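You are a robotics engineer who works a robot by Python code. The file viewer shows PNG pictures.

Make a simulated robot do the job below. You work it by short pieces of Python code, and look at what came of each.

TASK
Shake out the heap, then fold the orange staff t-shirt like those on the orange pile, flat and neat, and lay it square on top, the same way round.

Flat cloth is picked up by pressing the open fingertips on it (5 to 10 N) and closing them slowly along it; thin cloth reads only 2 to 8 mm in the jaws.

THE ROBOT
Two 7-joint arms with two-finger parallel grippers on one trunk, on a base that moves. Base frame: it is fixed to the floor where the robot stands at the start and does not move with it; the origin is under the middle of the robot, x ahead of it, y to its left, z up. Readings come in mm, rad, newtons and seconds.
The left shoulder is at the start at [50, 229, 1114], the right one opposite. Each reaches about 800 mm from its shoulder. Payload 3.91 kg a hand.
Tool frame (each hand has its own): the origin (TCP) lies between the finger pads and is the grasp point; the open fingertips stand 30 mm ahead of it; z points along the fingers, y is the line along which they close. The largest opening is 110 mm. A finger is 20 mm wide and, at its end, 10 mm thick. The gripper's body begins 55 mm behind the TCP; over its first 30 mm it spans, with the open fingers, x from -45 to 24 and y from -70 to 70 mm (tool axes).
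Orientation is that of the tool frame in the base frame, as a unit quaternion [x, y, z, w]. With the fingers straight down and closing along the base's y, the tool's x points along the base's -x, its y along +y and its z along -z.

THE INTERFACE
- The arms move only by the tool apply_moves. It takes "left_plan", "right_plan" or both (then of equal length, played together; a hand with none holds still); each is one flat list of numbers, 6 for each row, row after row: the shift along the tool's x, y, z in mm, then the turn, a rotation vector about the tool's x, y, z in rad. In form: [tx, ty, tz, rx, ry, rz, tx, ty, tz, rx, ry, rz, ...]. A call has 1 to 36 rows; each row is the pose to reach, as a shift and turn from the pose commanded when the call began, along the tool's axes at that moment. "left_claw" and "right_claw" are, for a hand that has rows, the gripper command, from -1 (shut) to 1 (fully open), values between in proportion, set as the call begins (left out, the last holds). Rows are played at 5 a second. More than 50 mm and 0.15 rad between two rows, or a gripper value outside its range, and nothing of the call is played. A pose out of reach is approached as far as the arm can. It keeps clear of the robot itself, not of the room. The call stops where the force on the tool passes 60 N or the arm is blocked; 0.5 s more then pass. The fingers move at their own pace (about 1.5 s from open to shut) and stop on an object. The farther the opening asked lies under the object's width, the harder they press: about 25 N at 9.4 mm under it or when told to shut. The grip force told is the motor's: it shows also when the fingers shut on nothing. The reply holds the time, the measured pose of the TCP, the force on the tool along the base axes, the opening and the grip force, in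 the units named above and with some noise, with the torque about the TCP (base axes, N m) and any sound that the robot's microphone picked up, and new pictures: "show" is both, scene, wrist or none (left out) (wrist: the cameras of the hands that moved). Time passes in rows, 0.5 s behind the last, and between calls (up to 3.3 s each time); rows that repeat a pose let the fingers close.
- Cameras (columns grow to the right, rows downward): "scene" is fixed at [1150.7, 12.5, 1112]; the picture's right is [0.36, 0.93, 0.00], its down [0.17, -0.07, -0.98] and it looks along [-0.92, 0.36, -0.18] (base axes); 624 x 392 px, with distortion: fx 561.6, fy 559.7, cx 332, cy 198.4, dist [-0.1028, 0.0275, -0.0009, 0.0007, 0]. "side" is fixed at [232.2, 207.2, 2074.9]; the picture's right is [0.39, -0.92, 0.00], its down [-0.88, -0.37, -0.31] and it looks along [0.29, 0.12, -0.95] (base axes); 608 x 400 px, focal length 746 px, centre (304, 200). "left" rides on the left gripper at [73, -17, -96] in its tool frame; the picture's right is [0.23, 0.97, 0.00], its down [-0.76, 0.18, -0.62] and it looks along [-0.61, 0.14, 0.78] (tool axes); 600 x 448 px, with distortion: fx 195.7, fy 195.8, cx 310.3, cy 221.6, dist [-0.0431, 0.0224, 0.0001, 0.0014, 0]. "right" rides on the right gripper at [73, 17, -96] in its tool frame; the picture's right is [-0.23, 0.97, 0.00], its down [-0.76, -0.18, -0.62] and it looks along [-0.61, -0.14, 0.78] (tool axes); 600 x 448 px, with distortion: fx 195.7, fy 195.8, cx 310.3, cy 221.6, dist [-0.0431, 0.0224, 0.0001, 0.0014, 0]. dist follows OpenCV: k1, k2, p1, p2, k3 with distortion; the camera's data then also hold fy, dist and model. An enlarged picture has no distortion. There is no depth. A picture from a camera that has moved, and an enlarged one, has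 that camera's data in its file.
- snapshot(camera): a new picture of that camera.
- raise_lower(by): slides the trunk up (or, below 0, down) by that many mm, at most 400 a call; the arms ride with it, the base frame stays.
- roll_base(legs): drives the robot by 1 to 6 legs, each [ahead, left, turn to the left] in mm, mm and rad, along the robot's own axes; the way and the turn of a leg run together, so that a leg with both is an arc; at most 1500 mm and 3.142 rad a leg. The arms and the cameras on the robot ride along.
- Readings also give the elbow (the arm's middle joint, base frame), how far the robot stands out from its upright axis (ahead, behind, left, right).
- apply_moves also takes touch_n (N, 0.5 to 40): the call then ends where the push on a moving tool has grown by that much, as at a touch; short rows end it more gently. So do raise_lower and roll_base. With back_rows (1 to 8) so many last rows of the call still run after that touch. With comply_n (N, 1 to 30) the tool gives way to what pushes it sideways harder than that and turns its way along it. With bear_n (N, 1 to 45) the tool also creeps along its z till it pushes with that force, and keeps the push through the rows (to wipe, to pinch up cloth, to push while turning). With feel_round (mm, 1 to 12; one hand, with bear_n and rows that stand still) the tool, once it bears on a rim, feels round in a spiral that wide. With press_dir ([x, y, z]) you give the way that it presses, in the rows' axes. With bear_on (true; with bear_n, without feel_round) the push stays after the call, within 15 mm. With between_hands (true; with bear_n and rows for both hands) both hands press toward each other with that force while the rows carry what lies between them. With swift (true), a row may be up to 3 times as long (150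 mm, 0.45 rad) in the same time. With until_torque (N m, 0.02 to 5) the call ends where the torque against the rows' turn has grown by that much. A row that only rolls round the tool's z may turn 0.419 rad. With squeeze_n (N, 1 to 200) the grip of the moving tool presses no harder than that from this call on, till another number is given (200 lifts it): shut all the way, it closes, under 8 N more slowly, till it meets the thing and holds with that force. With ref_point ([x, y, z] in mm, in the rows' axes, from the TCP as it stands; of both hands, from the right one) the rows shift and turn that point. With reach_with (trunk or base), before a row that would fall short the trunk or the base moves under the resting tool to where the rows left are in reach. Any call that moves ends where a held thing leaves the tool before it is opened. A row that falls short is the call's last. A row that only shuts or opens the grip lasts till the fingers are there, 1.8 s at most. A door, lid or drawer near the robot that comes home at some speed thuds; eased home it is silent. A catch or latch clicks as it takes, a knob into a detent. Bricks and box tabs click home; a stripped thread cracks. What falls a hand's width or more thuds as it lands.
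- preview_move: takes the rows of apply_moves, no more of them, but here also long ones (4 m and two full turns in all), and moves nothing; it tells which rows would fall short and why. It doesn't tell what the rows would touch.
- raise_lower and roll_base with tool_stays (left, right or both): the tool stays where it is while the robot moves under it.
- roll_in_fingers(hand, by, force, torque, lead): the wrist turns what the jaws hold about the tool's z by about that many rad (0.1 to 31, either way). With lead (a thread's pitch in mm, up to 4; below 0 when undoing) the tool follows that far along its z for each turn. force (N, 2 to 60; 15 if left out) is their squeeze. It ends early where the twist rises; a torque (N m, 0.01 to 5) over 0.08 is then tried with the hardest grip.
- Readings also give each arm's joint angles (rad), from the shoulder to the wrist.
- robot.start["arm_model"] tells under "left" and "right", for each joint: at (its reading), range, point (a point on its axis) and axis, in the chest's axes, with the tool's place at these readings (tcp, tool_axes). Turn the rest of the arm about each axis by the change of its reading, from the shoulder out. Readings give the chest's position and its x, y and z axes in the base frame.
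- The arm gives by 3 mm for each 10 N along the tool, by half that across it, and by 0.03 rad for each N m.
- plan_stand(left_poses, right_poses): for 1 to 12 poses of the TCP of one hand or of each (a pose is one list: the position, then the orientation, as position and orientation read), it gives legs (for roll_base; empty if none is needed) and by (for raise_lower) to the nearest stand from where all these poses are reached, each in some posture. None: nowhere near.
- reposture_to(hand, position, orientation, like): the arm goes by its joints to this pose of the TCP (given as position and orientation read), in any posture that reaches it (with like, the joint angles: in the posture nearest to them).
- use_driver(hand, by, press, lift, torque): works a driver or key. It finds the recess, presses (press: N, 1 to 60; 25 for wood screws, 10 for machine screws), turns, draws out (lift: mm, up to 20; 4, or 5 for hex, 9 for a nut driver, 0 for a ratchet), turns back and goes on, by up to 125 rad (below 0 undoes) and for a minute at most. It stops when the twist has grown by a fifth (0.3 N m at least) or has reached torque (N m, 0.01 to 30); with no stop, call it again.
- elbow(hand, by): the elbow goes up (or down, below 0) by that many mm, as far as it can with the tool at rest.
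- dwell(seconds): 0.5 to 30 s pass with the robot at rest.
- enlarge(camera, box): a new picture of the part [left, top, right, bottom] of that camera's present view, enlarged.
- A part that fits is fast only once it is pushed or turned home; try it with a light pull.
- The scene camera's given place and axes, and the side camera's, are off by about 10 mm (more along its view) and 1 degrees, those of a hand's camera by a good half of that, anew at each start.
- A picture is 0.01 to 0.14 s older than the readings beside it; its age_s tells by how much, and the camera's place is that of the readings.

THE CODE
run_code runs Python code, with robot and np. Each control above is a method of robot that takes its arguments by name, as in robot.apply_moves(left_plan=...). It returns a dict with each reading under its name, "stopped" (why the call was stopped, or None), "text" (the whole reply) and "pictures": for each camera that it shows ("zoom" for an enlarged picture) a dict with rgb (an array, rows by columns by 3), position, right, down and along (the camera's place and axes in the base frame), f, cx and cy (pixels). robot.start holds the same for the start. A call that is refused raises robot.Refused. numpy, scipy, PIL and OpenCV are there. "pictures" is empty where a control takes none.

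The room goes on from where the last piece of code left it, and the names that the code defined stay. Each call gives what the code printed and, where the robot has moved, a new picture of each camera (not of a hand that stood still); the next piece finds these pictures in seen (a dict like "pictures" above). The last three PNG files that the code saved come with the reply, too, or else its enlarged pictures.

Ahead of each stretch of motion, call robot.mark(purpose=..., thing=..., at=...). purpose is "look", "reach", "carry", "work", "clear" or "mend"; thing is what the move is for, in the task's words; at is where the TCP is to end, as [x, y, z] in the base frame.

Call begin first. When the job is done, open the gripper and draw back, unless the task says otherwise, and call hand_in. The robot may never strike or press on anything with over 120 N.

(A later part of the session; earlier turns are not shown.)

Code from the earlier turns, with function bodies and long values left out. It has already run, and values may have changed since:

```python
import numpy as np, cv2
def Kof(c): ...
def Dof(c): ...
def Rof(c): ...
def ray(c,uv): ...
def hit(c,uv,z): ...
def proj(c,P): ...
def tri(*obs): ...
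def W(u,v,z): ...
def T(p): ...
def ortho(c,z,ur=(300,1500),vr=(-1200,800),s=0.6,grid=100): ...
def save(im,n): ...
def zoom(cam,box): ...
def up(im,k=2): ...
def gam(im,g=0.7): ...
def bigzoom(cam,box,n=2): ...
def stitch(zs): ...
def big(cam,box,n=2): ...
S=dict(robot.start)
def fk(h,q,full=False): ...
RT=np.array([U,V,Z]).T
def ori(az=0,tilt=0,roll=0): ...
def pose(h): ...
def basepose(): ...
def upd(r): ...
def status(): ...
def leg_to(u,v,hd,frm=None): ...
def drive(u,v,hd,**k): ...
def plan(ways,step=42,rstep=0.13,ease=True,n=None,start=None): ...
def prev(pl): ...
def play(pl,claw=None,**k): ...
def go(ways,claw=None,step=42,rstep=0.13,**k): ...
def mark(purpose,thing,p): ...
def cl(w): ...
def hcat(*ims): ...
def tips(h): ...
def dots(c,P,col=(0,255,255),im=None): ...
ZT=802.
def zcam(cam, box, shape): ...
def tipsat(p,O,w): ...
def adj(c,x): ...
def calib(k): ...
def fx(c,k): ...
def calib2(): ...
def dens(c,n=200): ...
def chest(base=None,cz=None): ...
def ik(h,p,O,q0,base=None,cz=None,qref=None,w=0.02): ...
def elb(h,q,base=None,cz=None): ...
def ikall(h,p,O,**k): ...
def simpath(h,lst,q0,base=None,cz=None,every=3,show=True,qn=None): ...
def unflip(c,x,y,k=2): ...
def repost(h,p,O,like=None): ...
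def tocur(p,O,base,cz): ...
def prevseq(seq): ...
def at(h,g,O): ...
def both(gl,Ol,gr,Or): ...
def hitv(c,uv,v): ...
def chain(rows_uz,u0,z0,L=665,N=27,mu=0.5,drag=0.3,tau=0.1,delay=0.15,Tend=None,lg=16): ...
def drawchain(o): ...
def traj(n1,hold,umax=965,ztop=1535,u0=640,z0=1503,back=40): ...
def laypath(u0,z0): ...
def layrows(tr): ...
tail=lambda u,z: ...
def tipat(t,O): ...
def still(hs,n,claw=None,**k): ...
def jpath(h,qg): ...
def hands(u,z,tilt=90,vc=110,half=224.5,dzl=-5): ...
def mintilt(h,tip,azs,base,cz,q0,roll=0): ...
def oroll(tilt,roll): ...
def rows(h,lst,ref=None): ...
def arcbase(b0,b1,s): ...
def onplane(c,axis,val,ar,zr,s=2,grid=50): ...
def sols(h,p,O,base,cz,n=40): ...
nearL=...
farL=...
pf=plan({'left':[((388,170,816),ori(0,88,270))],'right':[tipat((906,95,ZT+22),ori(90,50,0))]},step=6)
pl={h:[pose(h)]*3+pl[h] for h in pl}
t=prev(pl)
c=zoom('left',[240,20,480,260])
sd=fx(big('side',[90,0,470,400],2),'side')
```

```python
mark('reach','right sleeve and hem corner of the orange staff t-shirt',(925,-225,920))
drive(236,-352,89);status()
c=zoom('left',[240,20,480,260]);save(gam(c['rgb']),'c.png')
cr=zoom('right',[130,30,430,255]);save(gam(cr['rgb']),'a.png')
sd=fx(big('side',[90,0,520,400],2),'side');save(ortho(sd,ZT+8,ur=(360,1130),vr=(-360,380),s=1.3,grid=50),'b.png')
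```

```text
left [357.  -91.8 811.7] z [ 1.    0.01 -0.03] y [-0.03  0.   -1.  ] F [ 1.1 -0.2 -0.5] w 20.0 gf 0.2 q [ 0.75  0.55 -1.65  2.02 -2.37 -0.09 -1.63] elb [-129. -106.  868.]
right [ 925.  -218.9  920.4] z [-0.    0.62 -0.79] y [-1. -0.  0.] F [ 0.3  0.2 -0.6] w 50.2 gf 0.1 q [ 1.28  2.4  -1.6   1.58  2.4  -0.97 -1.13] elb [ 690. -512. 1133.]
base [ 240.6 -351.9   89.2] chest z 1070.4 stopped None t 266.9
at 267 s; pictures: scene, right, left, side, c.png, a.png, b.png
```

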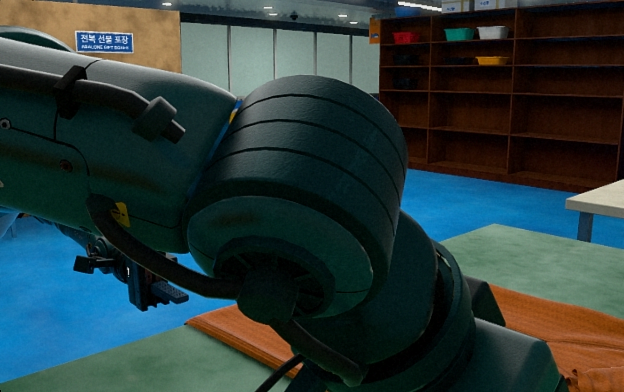

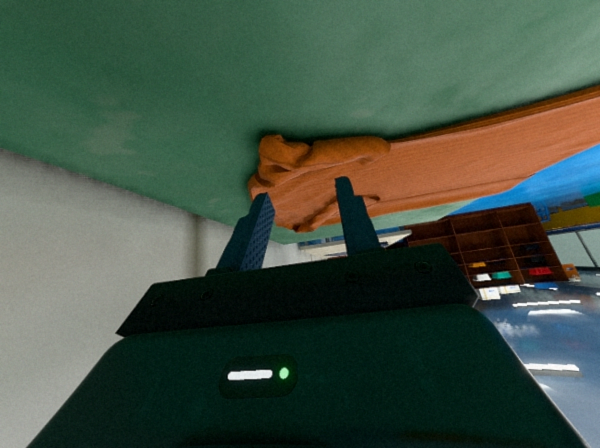

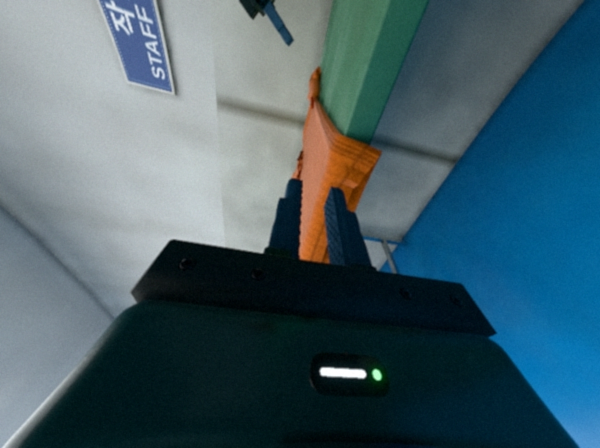

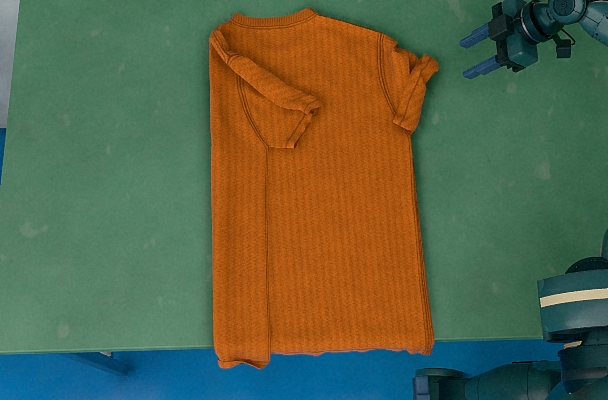

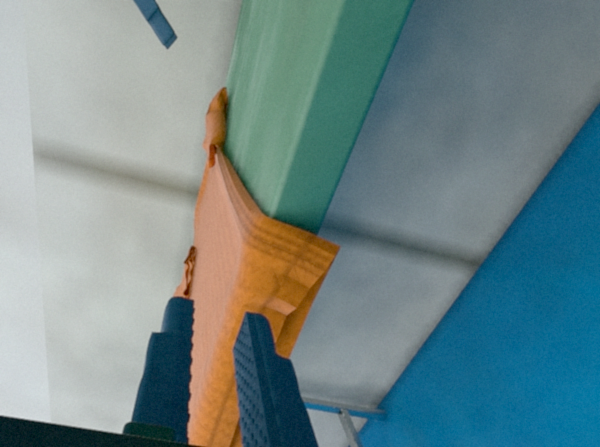

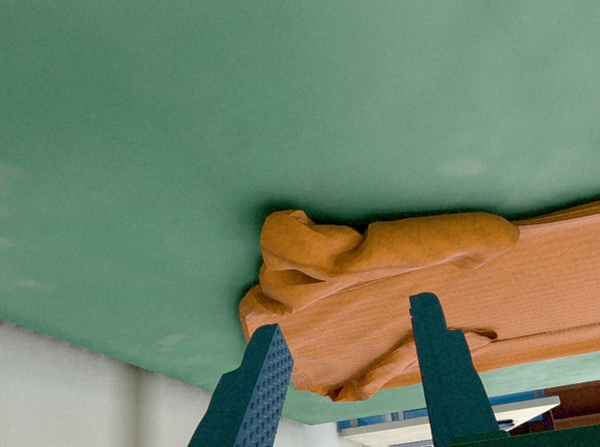

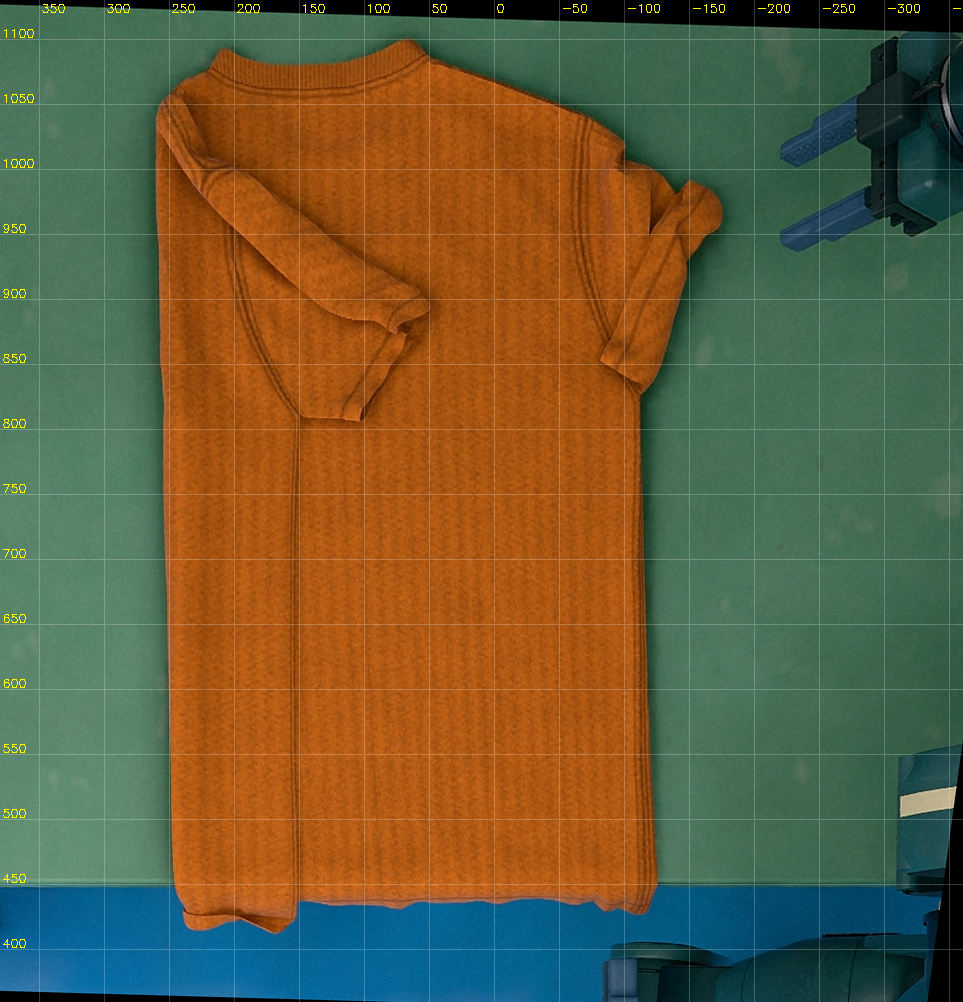

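```python
def P2(c,u,v,z): return proj(c,W(u,v,z))
pt,e=tri((c,(338,247)),(sd,P2(sd,428,-117,810)));print('corner',T(pt),e)
for uv in[(338,247),(300,232),(275,220),(262,212),(245,232),(310,300),(290,355)]:
    d=RT.T@ray(c,uv)[0];p0=T(c['position'])
    print(uv,[ (p0+d*((vv-p0[1])/d[1])).round().tolist() for vv in(-120,-100,-80)])
print(T(c['position']),tips('left')@RT)
z2=fx(zoom('side',[385,25,465,85]),'side');save(gam(ortho(z2,ZT+12,ur=(915,1020),vr=(-200,-90),s=7,grid=20)),'b.png')
cr2=zoom('right',[235,115,335,190]);save(gam(cr2['rgb']),'a.png')
z3=fx(zoom('side',[380,320,460,380]),'side');save(gam(ortho(z3,ZT-10,ur=(390,480),vr=(-160,-40),s=6,grid=20)),'c.png')
```

```text
corner [ 432.87494741 -123.66814426  753.2       ] [3.0, 3.0]
(338, 247) [[435.0, -120.0, 751.0], [512.0, -100.0, 715.0], [590.0, -80.0, 679.0]]
(300, 232) [[446.0, -120.0, 768.0], [528.0, -100.0, 740.0], [610.0, -80.0, 711.0]]
(275, 220) [[457.0, -120.0, 780.0], [545.0, -100.0, 756.0], [632.0, -80.0, 733.0]]
(262, 212) [[468.0, -120.0, 785.0], [560.0, -100.0, 764.0], [652.0, -80.0, 743.0]]
(245, 232) [[424.0, -120.0, 800.0], [496.0, -100.0, 785.0], [568.0, -80.0, 771.0]]
(310, 300) [[366.0, -120.0, 785.0], [413.0, -100.0, 763.0], [459.0, -80.0, 742.0]]
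(290, 355) [[332.0, -120.0, 799.0], [363.0, -100.0, 784.0], [394.0, -80.0, 770.0]]
[ 262.6594972 -164.6079844  832.       ] [[387.44723027 -91.61383744 825.71619045]
 [386.47122051 -91.58954933 795.73208107]]
at 267 s; pictures: b.png, a.png, c.png
```

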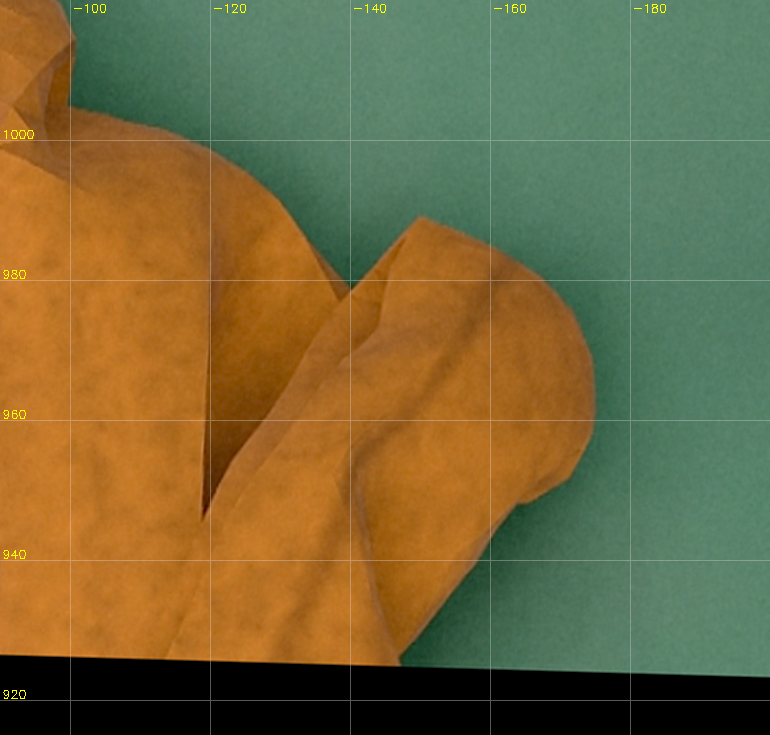

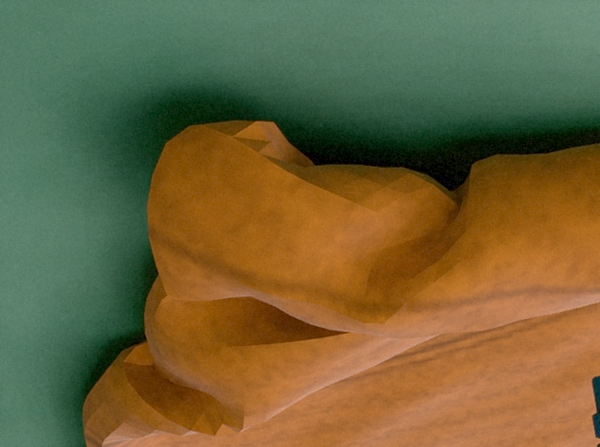

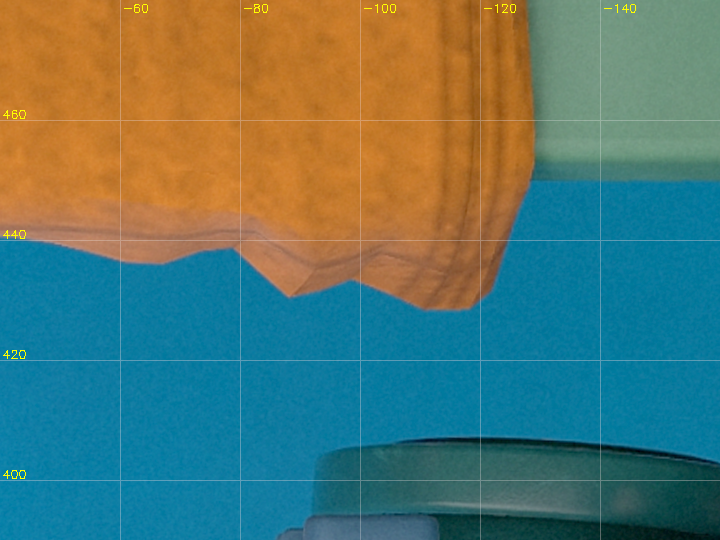

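```python
Op=ori(90,30,0)
pl=plan({'left':[((375,-103,775),ori(0,89,270)),((421,-104,771),ori(0,90,270))],'right':[tipat((962,-166,ZT+60),ori(90,32,0)),tipat((967,-158,ZT+32),Op)]},step=16)
t=prev(pl);print(len(pl['left']),t)
mark('reach','right sleeve and hem corner of the orange staff t-shirt',pl['right'][-1][0])
if 'every row' in t:
    a={h:l[:-3] for h,l in pl.items()};play(a,claw={'left':cl(58),'right':cl(52)});status()
c=zoom('left',[230,80,450,245]);save(gam(c['rgb']),'c.png')
cr=zoom('right',[200,90,400,240]);save(gam(cr['rgb']),'a.png')
print(tips('left')@RT)
```

```text
8 every row is in reach
left [ 382.3 -104.2  773.7] z [ 1.    0.   -0.02] y [-0.02  0.   -1.  ] F [ 0.6 -0.5 -0.4] w 57.8 gf 0.0 q [ 0.68  0.44 -1.68  1.87 -2.4  -0.15 -1.67] elb [-101. -114.  845.]
right [ 964. -179.  881.] z [-0.    0.52 -0.85] y [-1. -0.  0.] F [ 0.2  0.5 -0.7] w 53.2 gf 0.0 q [ 1.22  2.17 -1.62  1.38  2.34 -0.96 -1.08] elb [ 735. -454. 1124.]
base [ 240.7 -352.5   89.2] chest z 1070.4 stopped None t 268.4
[[ 412.96993459 -104.13932276  806.98119004]
 [ 411.58728564 -104.12022819  739.19529241]]
at 268 s; pictures: scene, right, left, side, c.png, a.png
```

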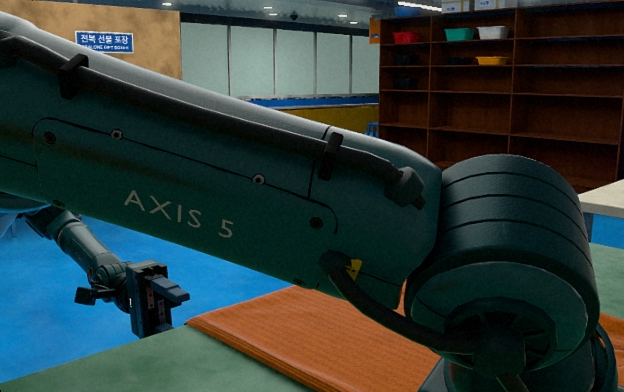

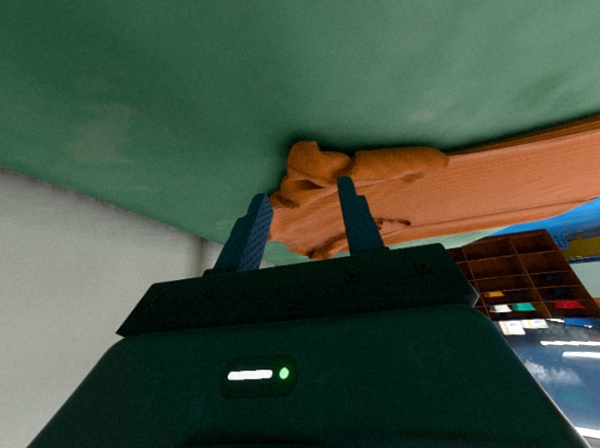

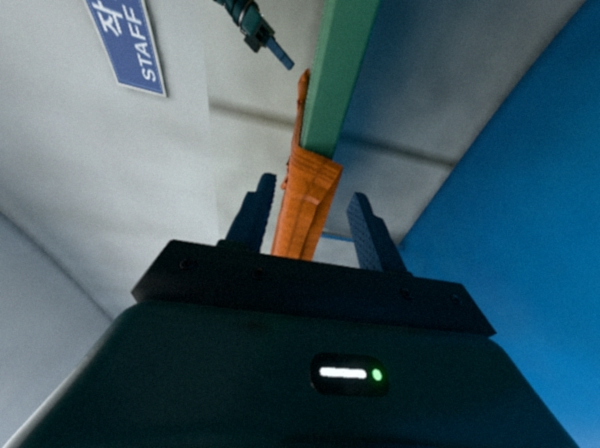

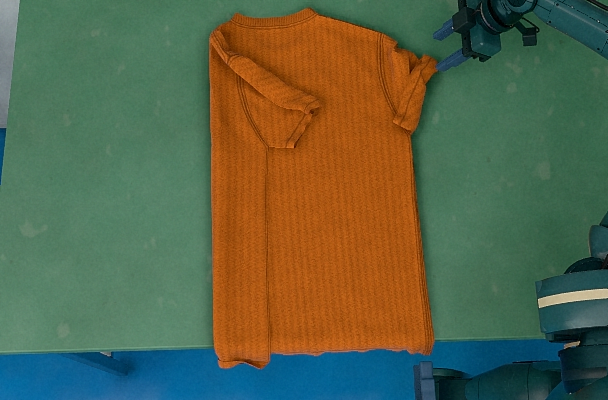

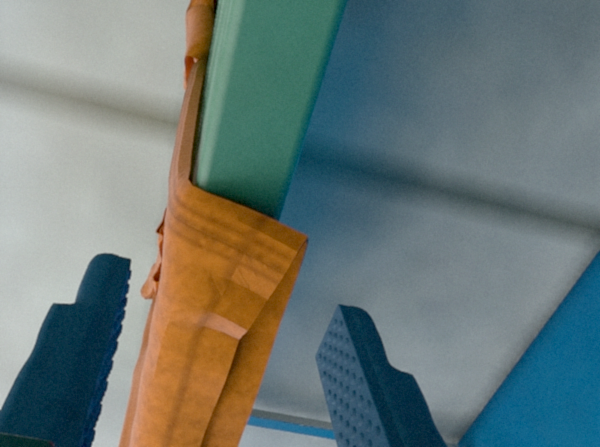

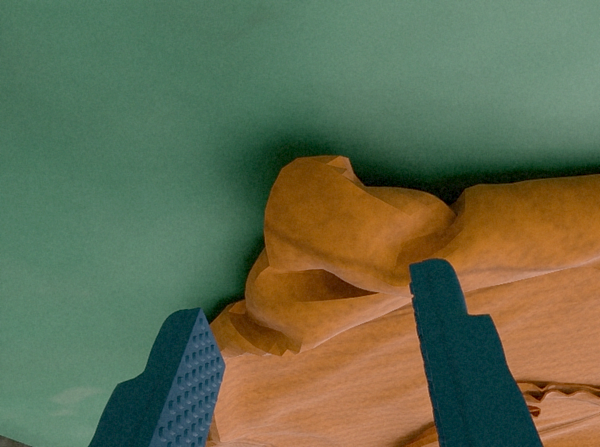

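```python
p0=T(c['position'])
for n,uv,uu in[('tip',(307,237),433),('top edge',(195,182),447),('bot edge',(278,218),447),('under layer',(283,320),441),('under2',(260,390),441),('top layer',(245,335),435),('lowfinger',(338,306),412),('lowfinger2',(317,358),412),('upfinger',(130,260),412),('cloth top',(175,180),445)]:
    d=RT.T@ray(c,uv)[0];print(n,(p0+d*((uu-p0[0])/d[0])).round(1))
save(gam(ortho(cr,ZT+12,ur=(915,1020),vr=(-200,-90),s=7,grid=20)),'b.png')
```

```text
tip [ 433.  -122.2  751. ]
top edge [ 447.  -126.   785.7]
bot edge [ 447.  -120.9  758. ]
under layer [441.  -88.6 746.9]
under2 [441.  -56.4 746. ]
top layer [435.  -83.5 759.5]
lowfinger [ 412.  -112.9  742. ]
lowfinger2 [412.  -94.8 741.6]
upfinger [ 412.  -114.1  799.7]
cloth top [ 445.  -125.9  791.6]
at 268 s; pictures: b.png
```

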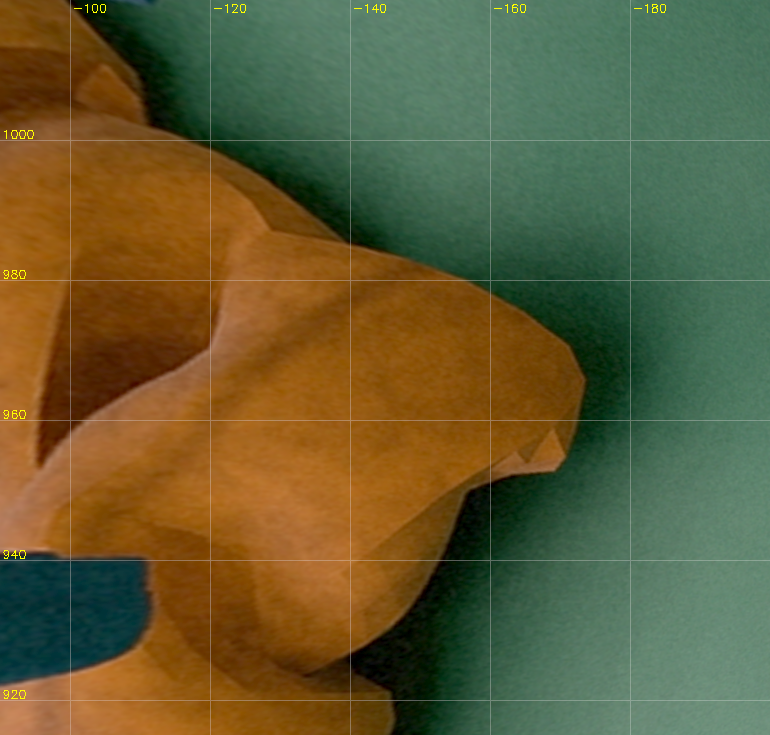

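```python
Oh=ori(0,90,270)
pl=plan({'left':[((400,-105,770),Oh),((426,-105,770),Oh)],'right':[tipat((968,-158,ZT+36),Op),tipat((968,-156,ZT+18),Op)]},step=12)
t=prev(pl);print(len(pl['left']),t)
assert 'every row' in t
play(pl,claw={'left':cl(64),'right':cl(49)},touch_n=6);status()
c=zoom('left',[230,80,450,245]);save(gam(c['rgb']),'c.png')
if not S['stopped']:
    pl=plan({'left':[((420,-105,781),Oh),((410,-105,790),Oh),((401,-105,805),Oh)]},step=7);t=prev(pl);print(t)
    assert 'every row' in t
    play(pl);status()
c2=zoom('left',[230,80,450,245]);save(gam(c2['rgb']),'b.png')
cr=zoom('right',[220,120,380,240]);save(gam(cr['rgb']),'a.png')
```

```text
5 every row is in reach
left [ 425.6 -104.9  770.3] z [ 1.   -0.    0.01] y [ 0.01  0.   -1.  ] F [ 0.4 -0.3 -0.5] w 64.0 gf 0.0 q [ 0.66  0.3  -1.67  1.75 -2.4  -0.16 -1.67] elb [ -59. -110.  831.]
right [ 968.  -171.4  846.4] z [ 0.    0.5  -0.87] y [-1. -0. -0.] F [ 0.2  0.2 -0.5] w 49.1 gf 0.1 q [ 1.24  2.1  -1.71  1.34  2.34 -0.9  -1.09] elb [ 745. -440. 1113.]
base [ 240.7 -352.5   89.2] chest z 1070.4 stopped None t 270.7
every row is in reach
left [ 401.5 -104.9  804.8] z [1. 0. 0.] y [ 0. -0. -1.] F [ 0.5 -0.1 -0.3] w 64.0 gf 0.1 q [ 0.65  0.4  -1.6   1.92 -2.38 -0.06 -1.69] elb [ -87. -115.  837.]
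right [ 968.  -171.4  846.3] z [ 0.    0.5  -0.87] y [-1. -0. -0.] F [ 0.3  0.3 -0.6] w 49.1 gf 0.0 q [ 1.24  2.1  -1.71  1.34  2.34 -0.9  -1.09] elb [ 745. -440. 1113.]
base [ 240.7 -352.5   89.2] chest z 1070.4 stopped None t 272.8
at 273 s; pictures: scene, right, left, side, c.png, b.png, a.png
```

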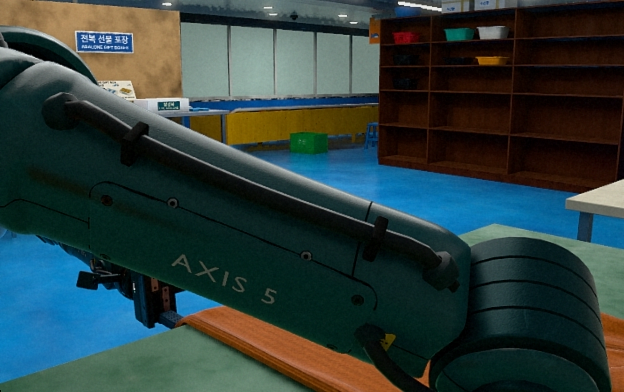

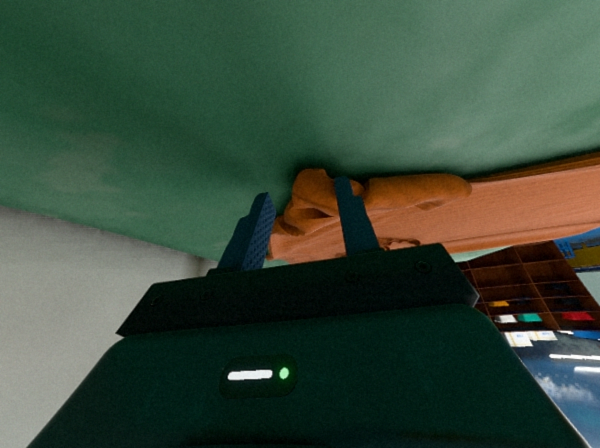

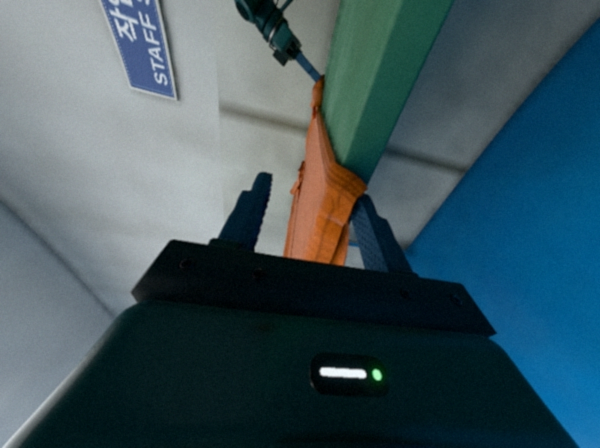

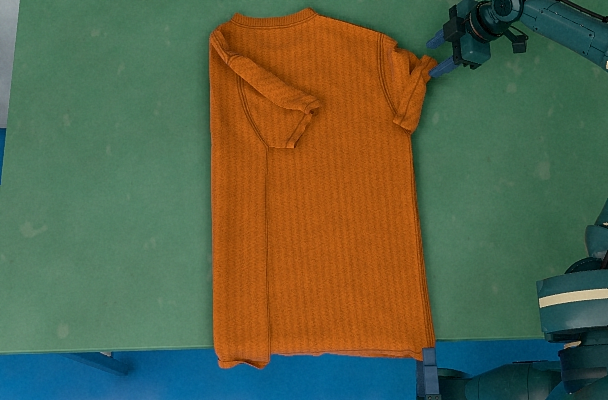

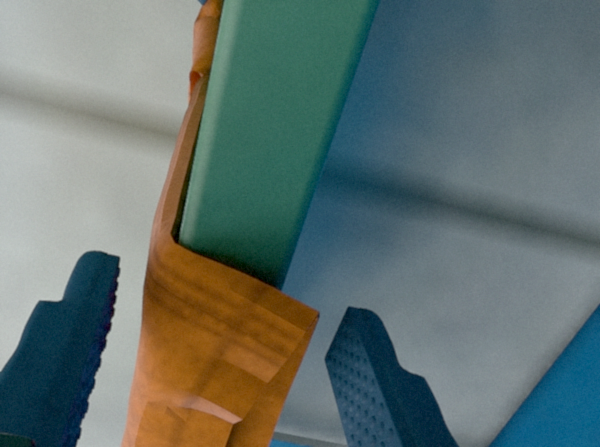

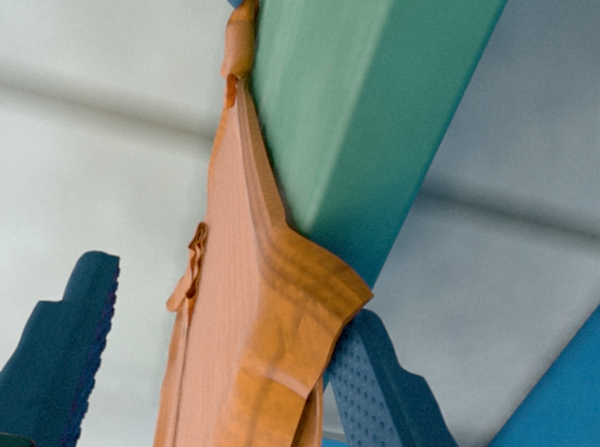

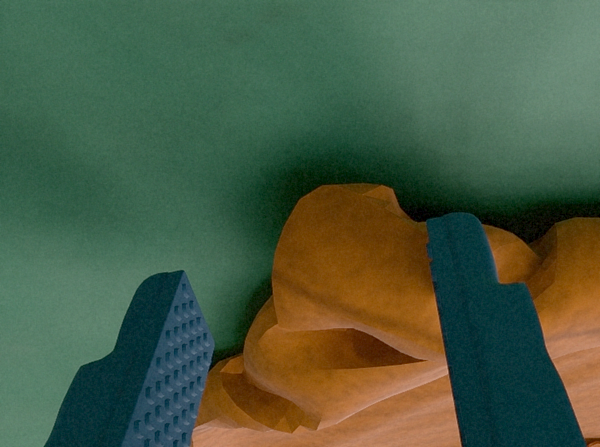

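```python
pl={'left':[(np.array([402.,-105,804]),Oh),(np.array([403.,-105,801]),Oh),(np.array([404.,-105,797]),Oh),(np.array([405.,-105,793]),Oh),(np.array([405.,-105,792]),Oh),(np.array([405.,-105,792]),Oh)],
    'right':[tipat((968,-156,ZT+z),Op) for z in(16,14,12,11,10,10)]}
play(pl,claw={'left':-1});status()
c2=zoom('left',[230,80,450,245]);save(gam(c2['rgb']),'b.png')
pl=plan({'right':[tipat((968,-156,ZT-2),Op)]},step=3,ease=False)
play(pl,touch_n=2.5);status()
if S['stopped']:
    still(['right'],4,claw=-1,bear_n=4);status()
cr=zoom('right',[200,90,400,240]);save(gam(cr['rgb']),'a.png')
z3=fx(zoom('side',[380,320,460,380]),'side');save(gam(ortho(z3,ZT+5,ur=(390,480),vr=(-160,-40),s=6,grid=20)),'c.png')
```

```text
left [ 404.5 -105.8  792.1] z [ 1.    0.   -0.01] y [-0.01  0.   -1.  ] F [ 0.8 -0.1 -0.6] w 2.7 gf 25.2 q [ 0.65  0.38 -1.62  1.88 -2.39 -0.08 -1.69] elb [ -83. -115.  836.]
right [ 968.4 -170.9  837.5] z [-0.    0.5  -0.86] y [-1.    0.01  0.  ] F [ 0.2  0.2 -0.6] w 49.1 gf 0.0 q [ 1.26  2.09 -1.74  1.33  2.35 -0.89 -1.1 ] elb [ 746. -438. 1109.]
base [ 240.7 -352.5   89.2] chest z 1070.4 stopped None t 274.4
STOP stopped in row 4 (right hand): the force on the tool changed by as much as was asked; the commanded pose now lies on the row's line, as far along as the tool got
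left [ 404.4 -105.6  792.1] z [ 1.    0.   -0.01] y [-0.01  0.   -1.  ] F [ 0.7 -0.1 -0.4] w 2.7 gf 25.1 q [ 0.65  0.38 -1.62  1.88 -2.39 -0.08 -1.69] elb [ -83. -115.  836.]
right [ 967.8 -170.8  831.9] z [ 0.    0.5  -0.87] y [-1. -0. -0.] F [ 0.1  0.2 -0.2] w 49.1 gf 0.2 q [ 1.27  2.09 -1.76  1.33  2.34 -0.88 -1.11] elb [ 747. -437. 1107.]
base [ 240.7 -352.5   89.2] chest z 1070.4 stopped stopped in row 4 (right hand): the force on the tool changed by as much as was asked; the commanded pose now lies on the row's line, as far along as the tool got t 276.0
left [ 404.2 -105.7  792.2] z [ 1.  0. -0.] y [-0.  0. -1.] F [ 0.7 -0.2 -0.5] w 2.7 gf 25.0 q [ 0.65  0.38 -1.62  1.88 -2.39 -0.08 -1.69] elb [ -83. -115.  836.]
right [ 967.8 -169.5  831.7] z [ 0.    0.5  -0.86] y [-1.    0.   -0.01] F [-0.2  0.1  3.6] w 3.5 gf 25.1 q [ 1.27  2.08 -1.76  1.33  2.35 -0.87 -1.11] elb [ 747. -437. 1107.]
base [ 240.7 -352.5   89.2] chest z 1070.7 stopped None t 277.8
at 278 s; pictures: scene, right, left, side, b.png, a.png, c.png
```

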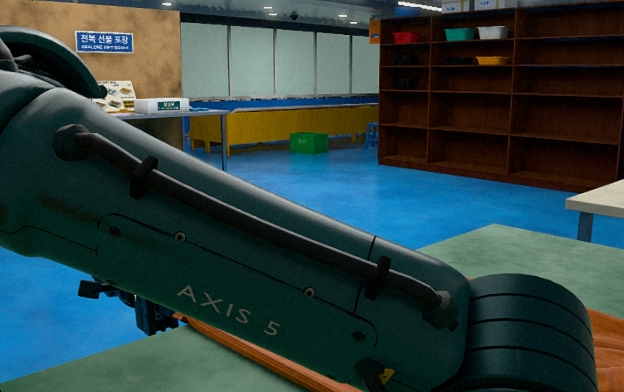

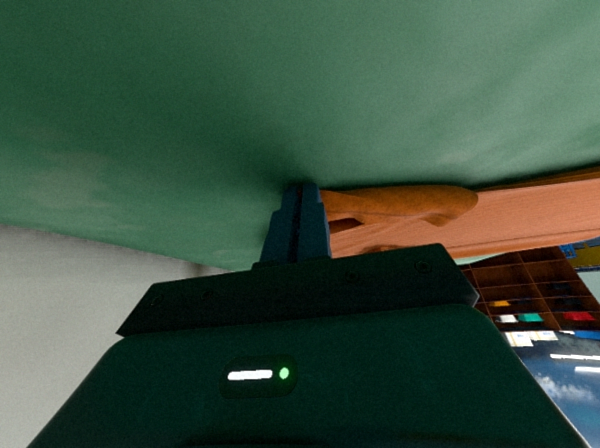

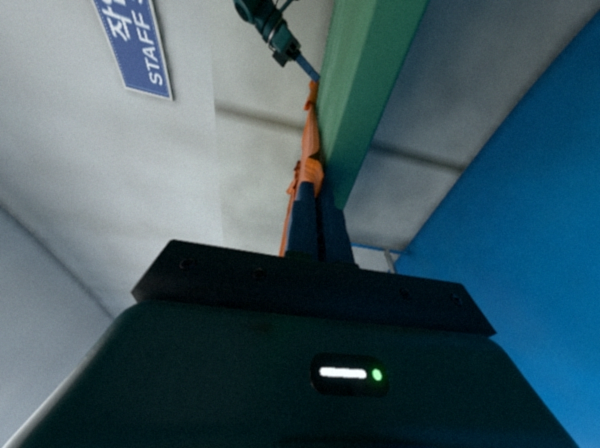

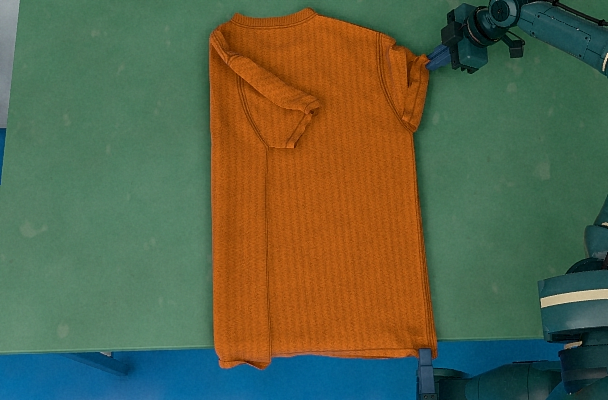

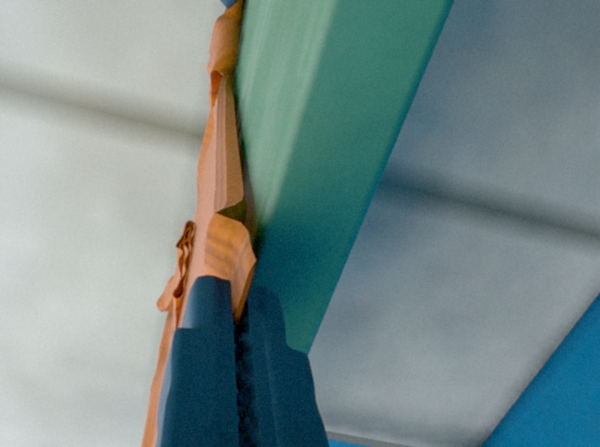

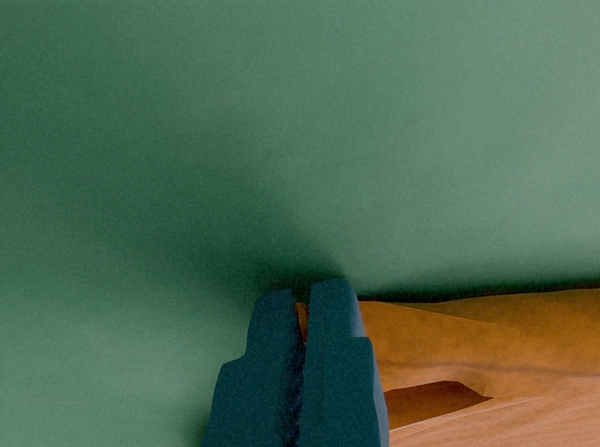

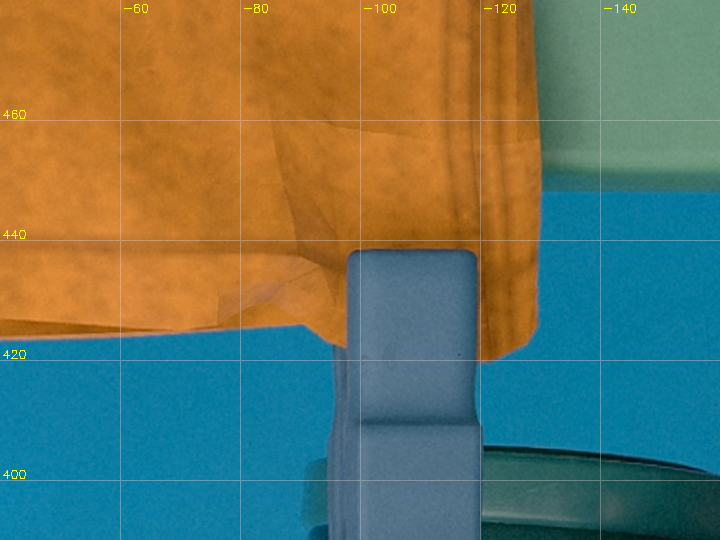

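```python
nearR=[((392,-88,828),ori(0,88,240)),((390,-32,874),ori(0,88,188))]
farR=[tipat((945,-158,ZT+80),ori(90,30,0)),tipat((930,-58,ZT+168),ori(90,30,0))]
pf=plan({'left':nearR,'right':farR},step=24,rstep=0.125)
t=prev(pf);print(len(pf['left']),t)
mark('work','right side of the orange staff t-shirt',tipat((920,150,ZT+40),ori(90,30,0))[0])
if 'every row' in t: play(pf);status()
c=zoom('right',[60,0,480,300]);save(gam(c['rgb']),'a.png')
c=zoom('left',[220,20,420,170]);save(gam(c['rgb']),'c.png')
sd=fx(big('side',[90,0,520,400],2),'side');save(ortho(sd,ZT+8,ur=(360,1130),vr=(-360,380),s=1.3,grid=50),'b.png')
```

```text
13 every row is in reach
left [390.  -32.1 873.7] z [ 1.   -0.   -0.04] y [-0.01 -0.99 -0.14] F [ 1.  -0.3 -0.9] w 2.7 gf 24.8 q [ 0.78  0.43 -1.39  1.95 -1.48  0.18 -0.96] elb [-95. -86. 868.]
right [930.2 -72.6 993. ] z [-0.    0.5  -0.87] y [-1. -0.  0.] F [ 0.2  0.2 -0.9] w 3.5 gf 25.4 q [ 0.9   2.08 -1.05  1.42  2.21 -1.11 -0.67] elb [ 748. -406. 1162.]
base [ 240.7 -352.5   89.2] chest z 1070.8 stopped None t 280.9
at 281 s; pictures: scene, right, left, side, a.png, c.png, b.png
```

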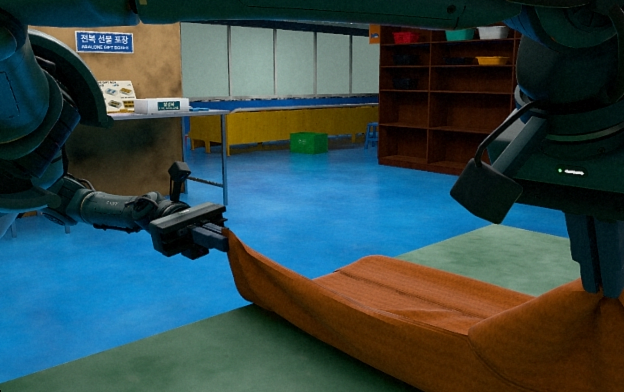

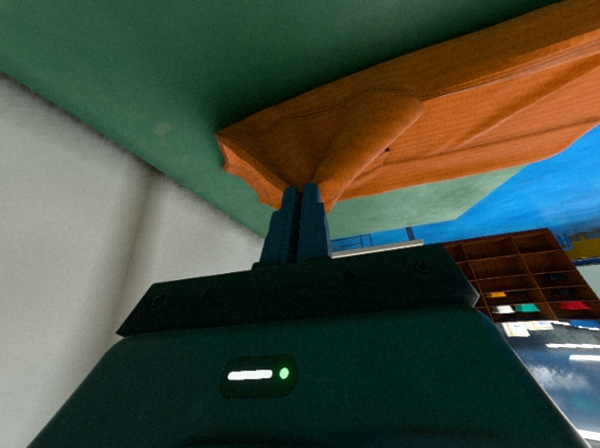

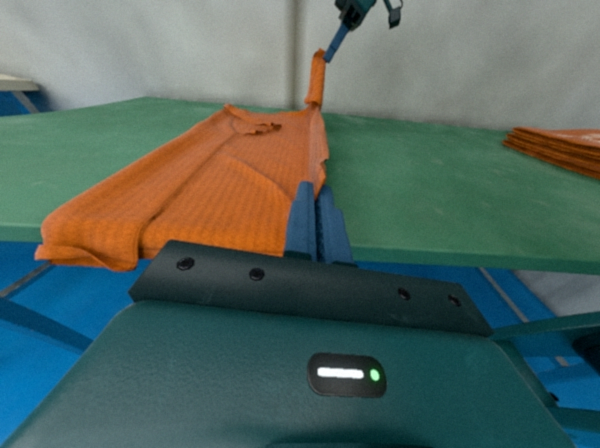

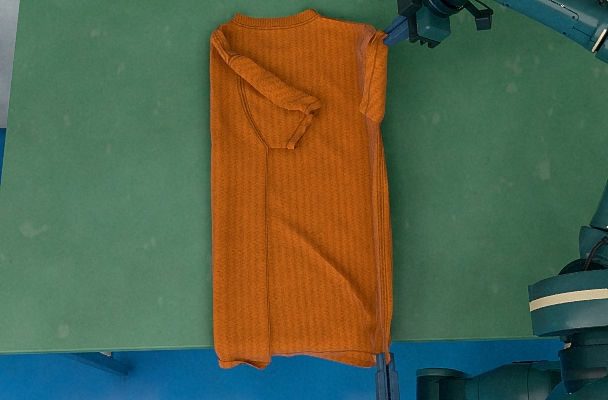

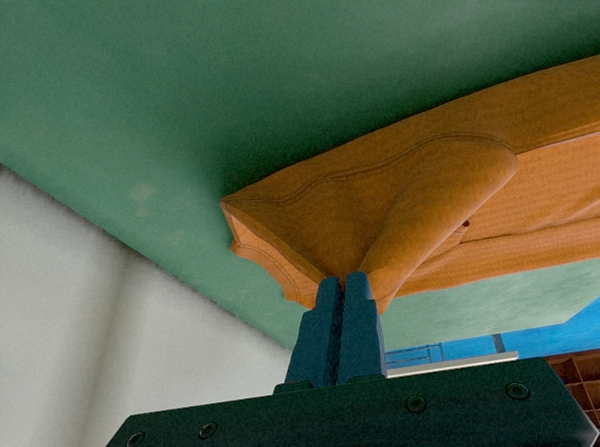

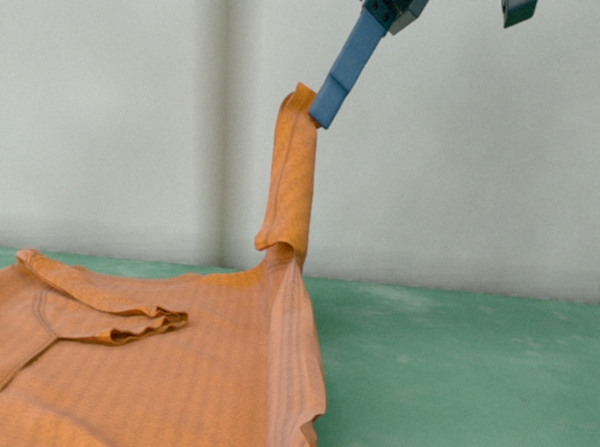

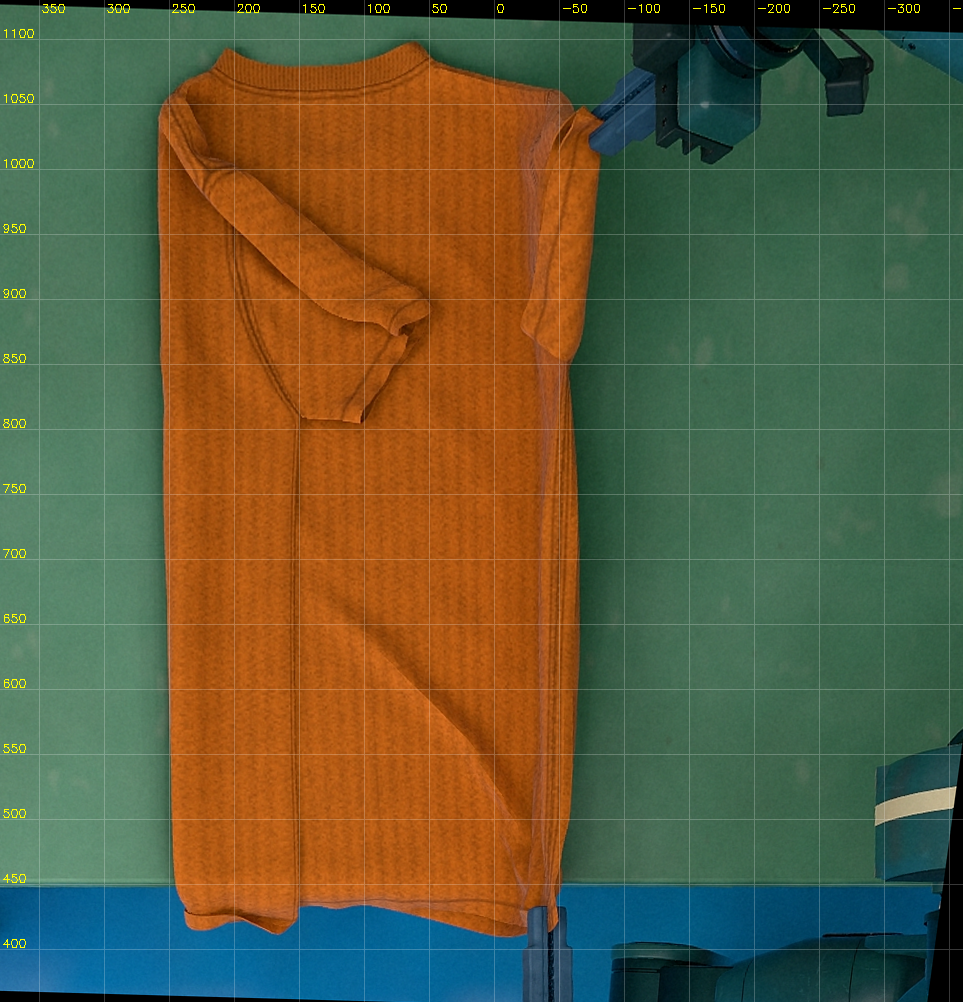

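```python
nearR=[((392,-10,874),ori(0,88,165)),((392,22,852),ori(0,88,135)),((392,48,826),ori(0,88,105)),((392,62,812),ori(0,88,90))]
farR=[tipat((930,-2,ZT+180),ori(90,30,0)),tipat((929,66,ZT+120),ori(90,30,0)),tipat((927,120,ZT+68),ori(90,30,0)),tipat((926,146,ZT+44),ori(90,30,0))]
pf=plan({'left':nearR,'right':farR},step=24,rstep=0.125)
t=prev(pf);print(len(pf['left']),t)
if 'every row' in t: play(pf);status()
c=zoom('right',[100,20,480,300]);save(gam(c['rgb']),'a.png')
c=zoom('left',[220,20,420,170]);save(gam(c['rgb']),'c.png')
sd=fx(big('side',[90,0,520,400],2),'side');save(ortho(sd,ZT+8,ur=(360,1130),vr=(-360,380),s=1.3,grid=50),'b.png')
```

```text
15 every row is in reach
left [392.2  62.8 812.2] z [ 1.    0.   -0.04] y [0.04 0.   1.  ] F [ 0.5 -0.3 -0.2] w 2.7 gf 24.7 q [ 0.76  0.3  -1.28  1.48 -0.7   0.46 -0.09] elb [-59. -83. 855.]
right [925.6 130.7 872.3] z [ 0.    0.49 -0.87] y [-1. -0. -0.] F [ 0.2  0.1 -0.7] w 3.5 gf 25.3 q [ 0.86  1.25 -0.56  0.88  1.47 -1.23 -0.55] elb [ 761. -214. 1013.]
base [ 240.7 -352.5   89.2] chest z 1070.8 stopped None t 285.0
at 287 s; pictures: scene, right, left, side, a.png, c.png, b.png
```

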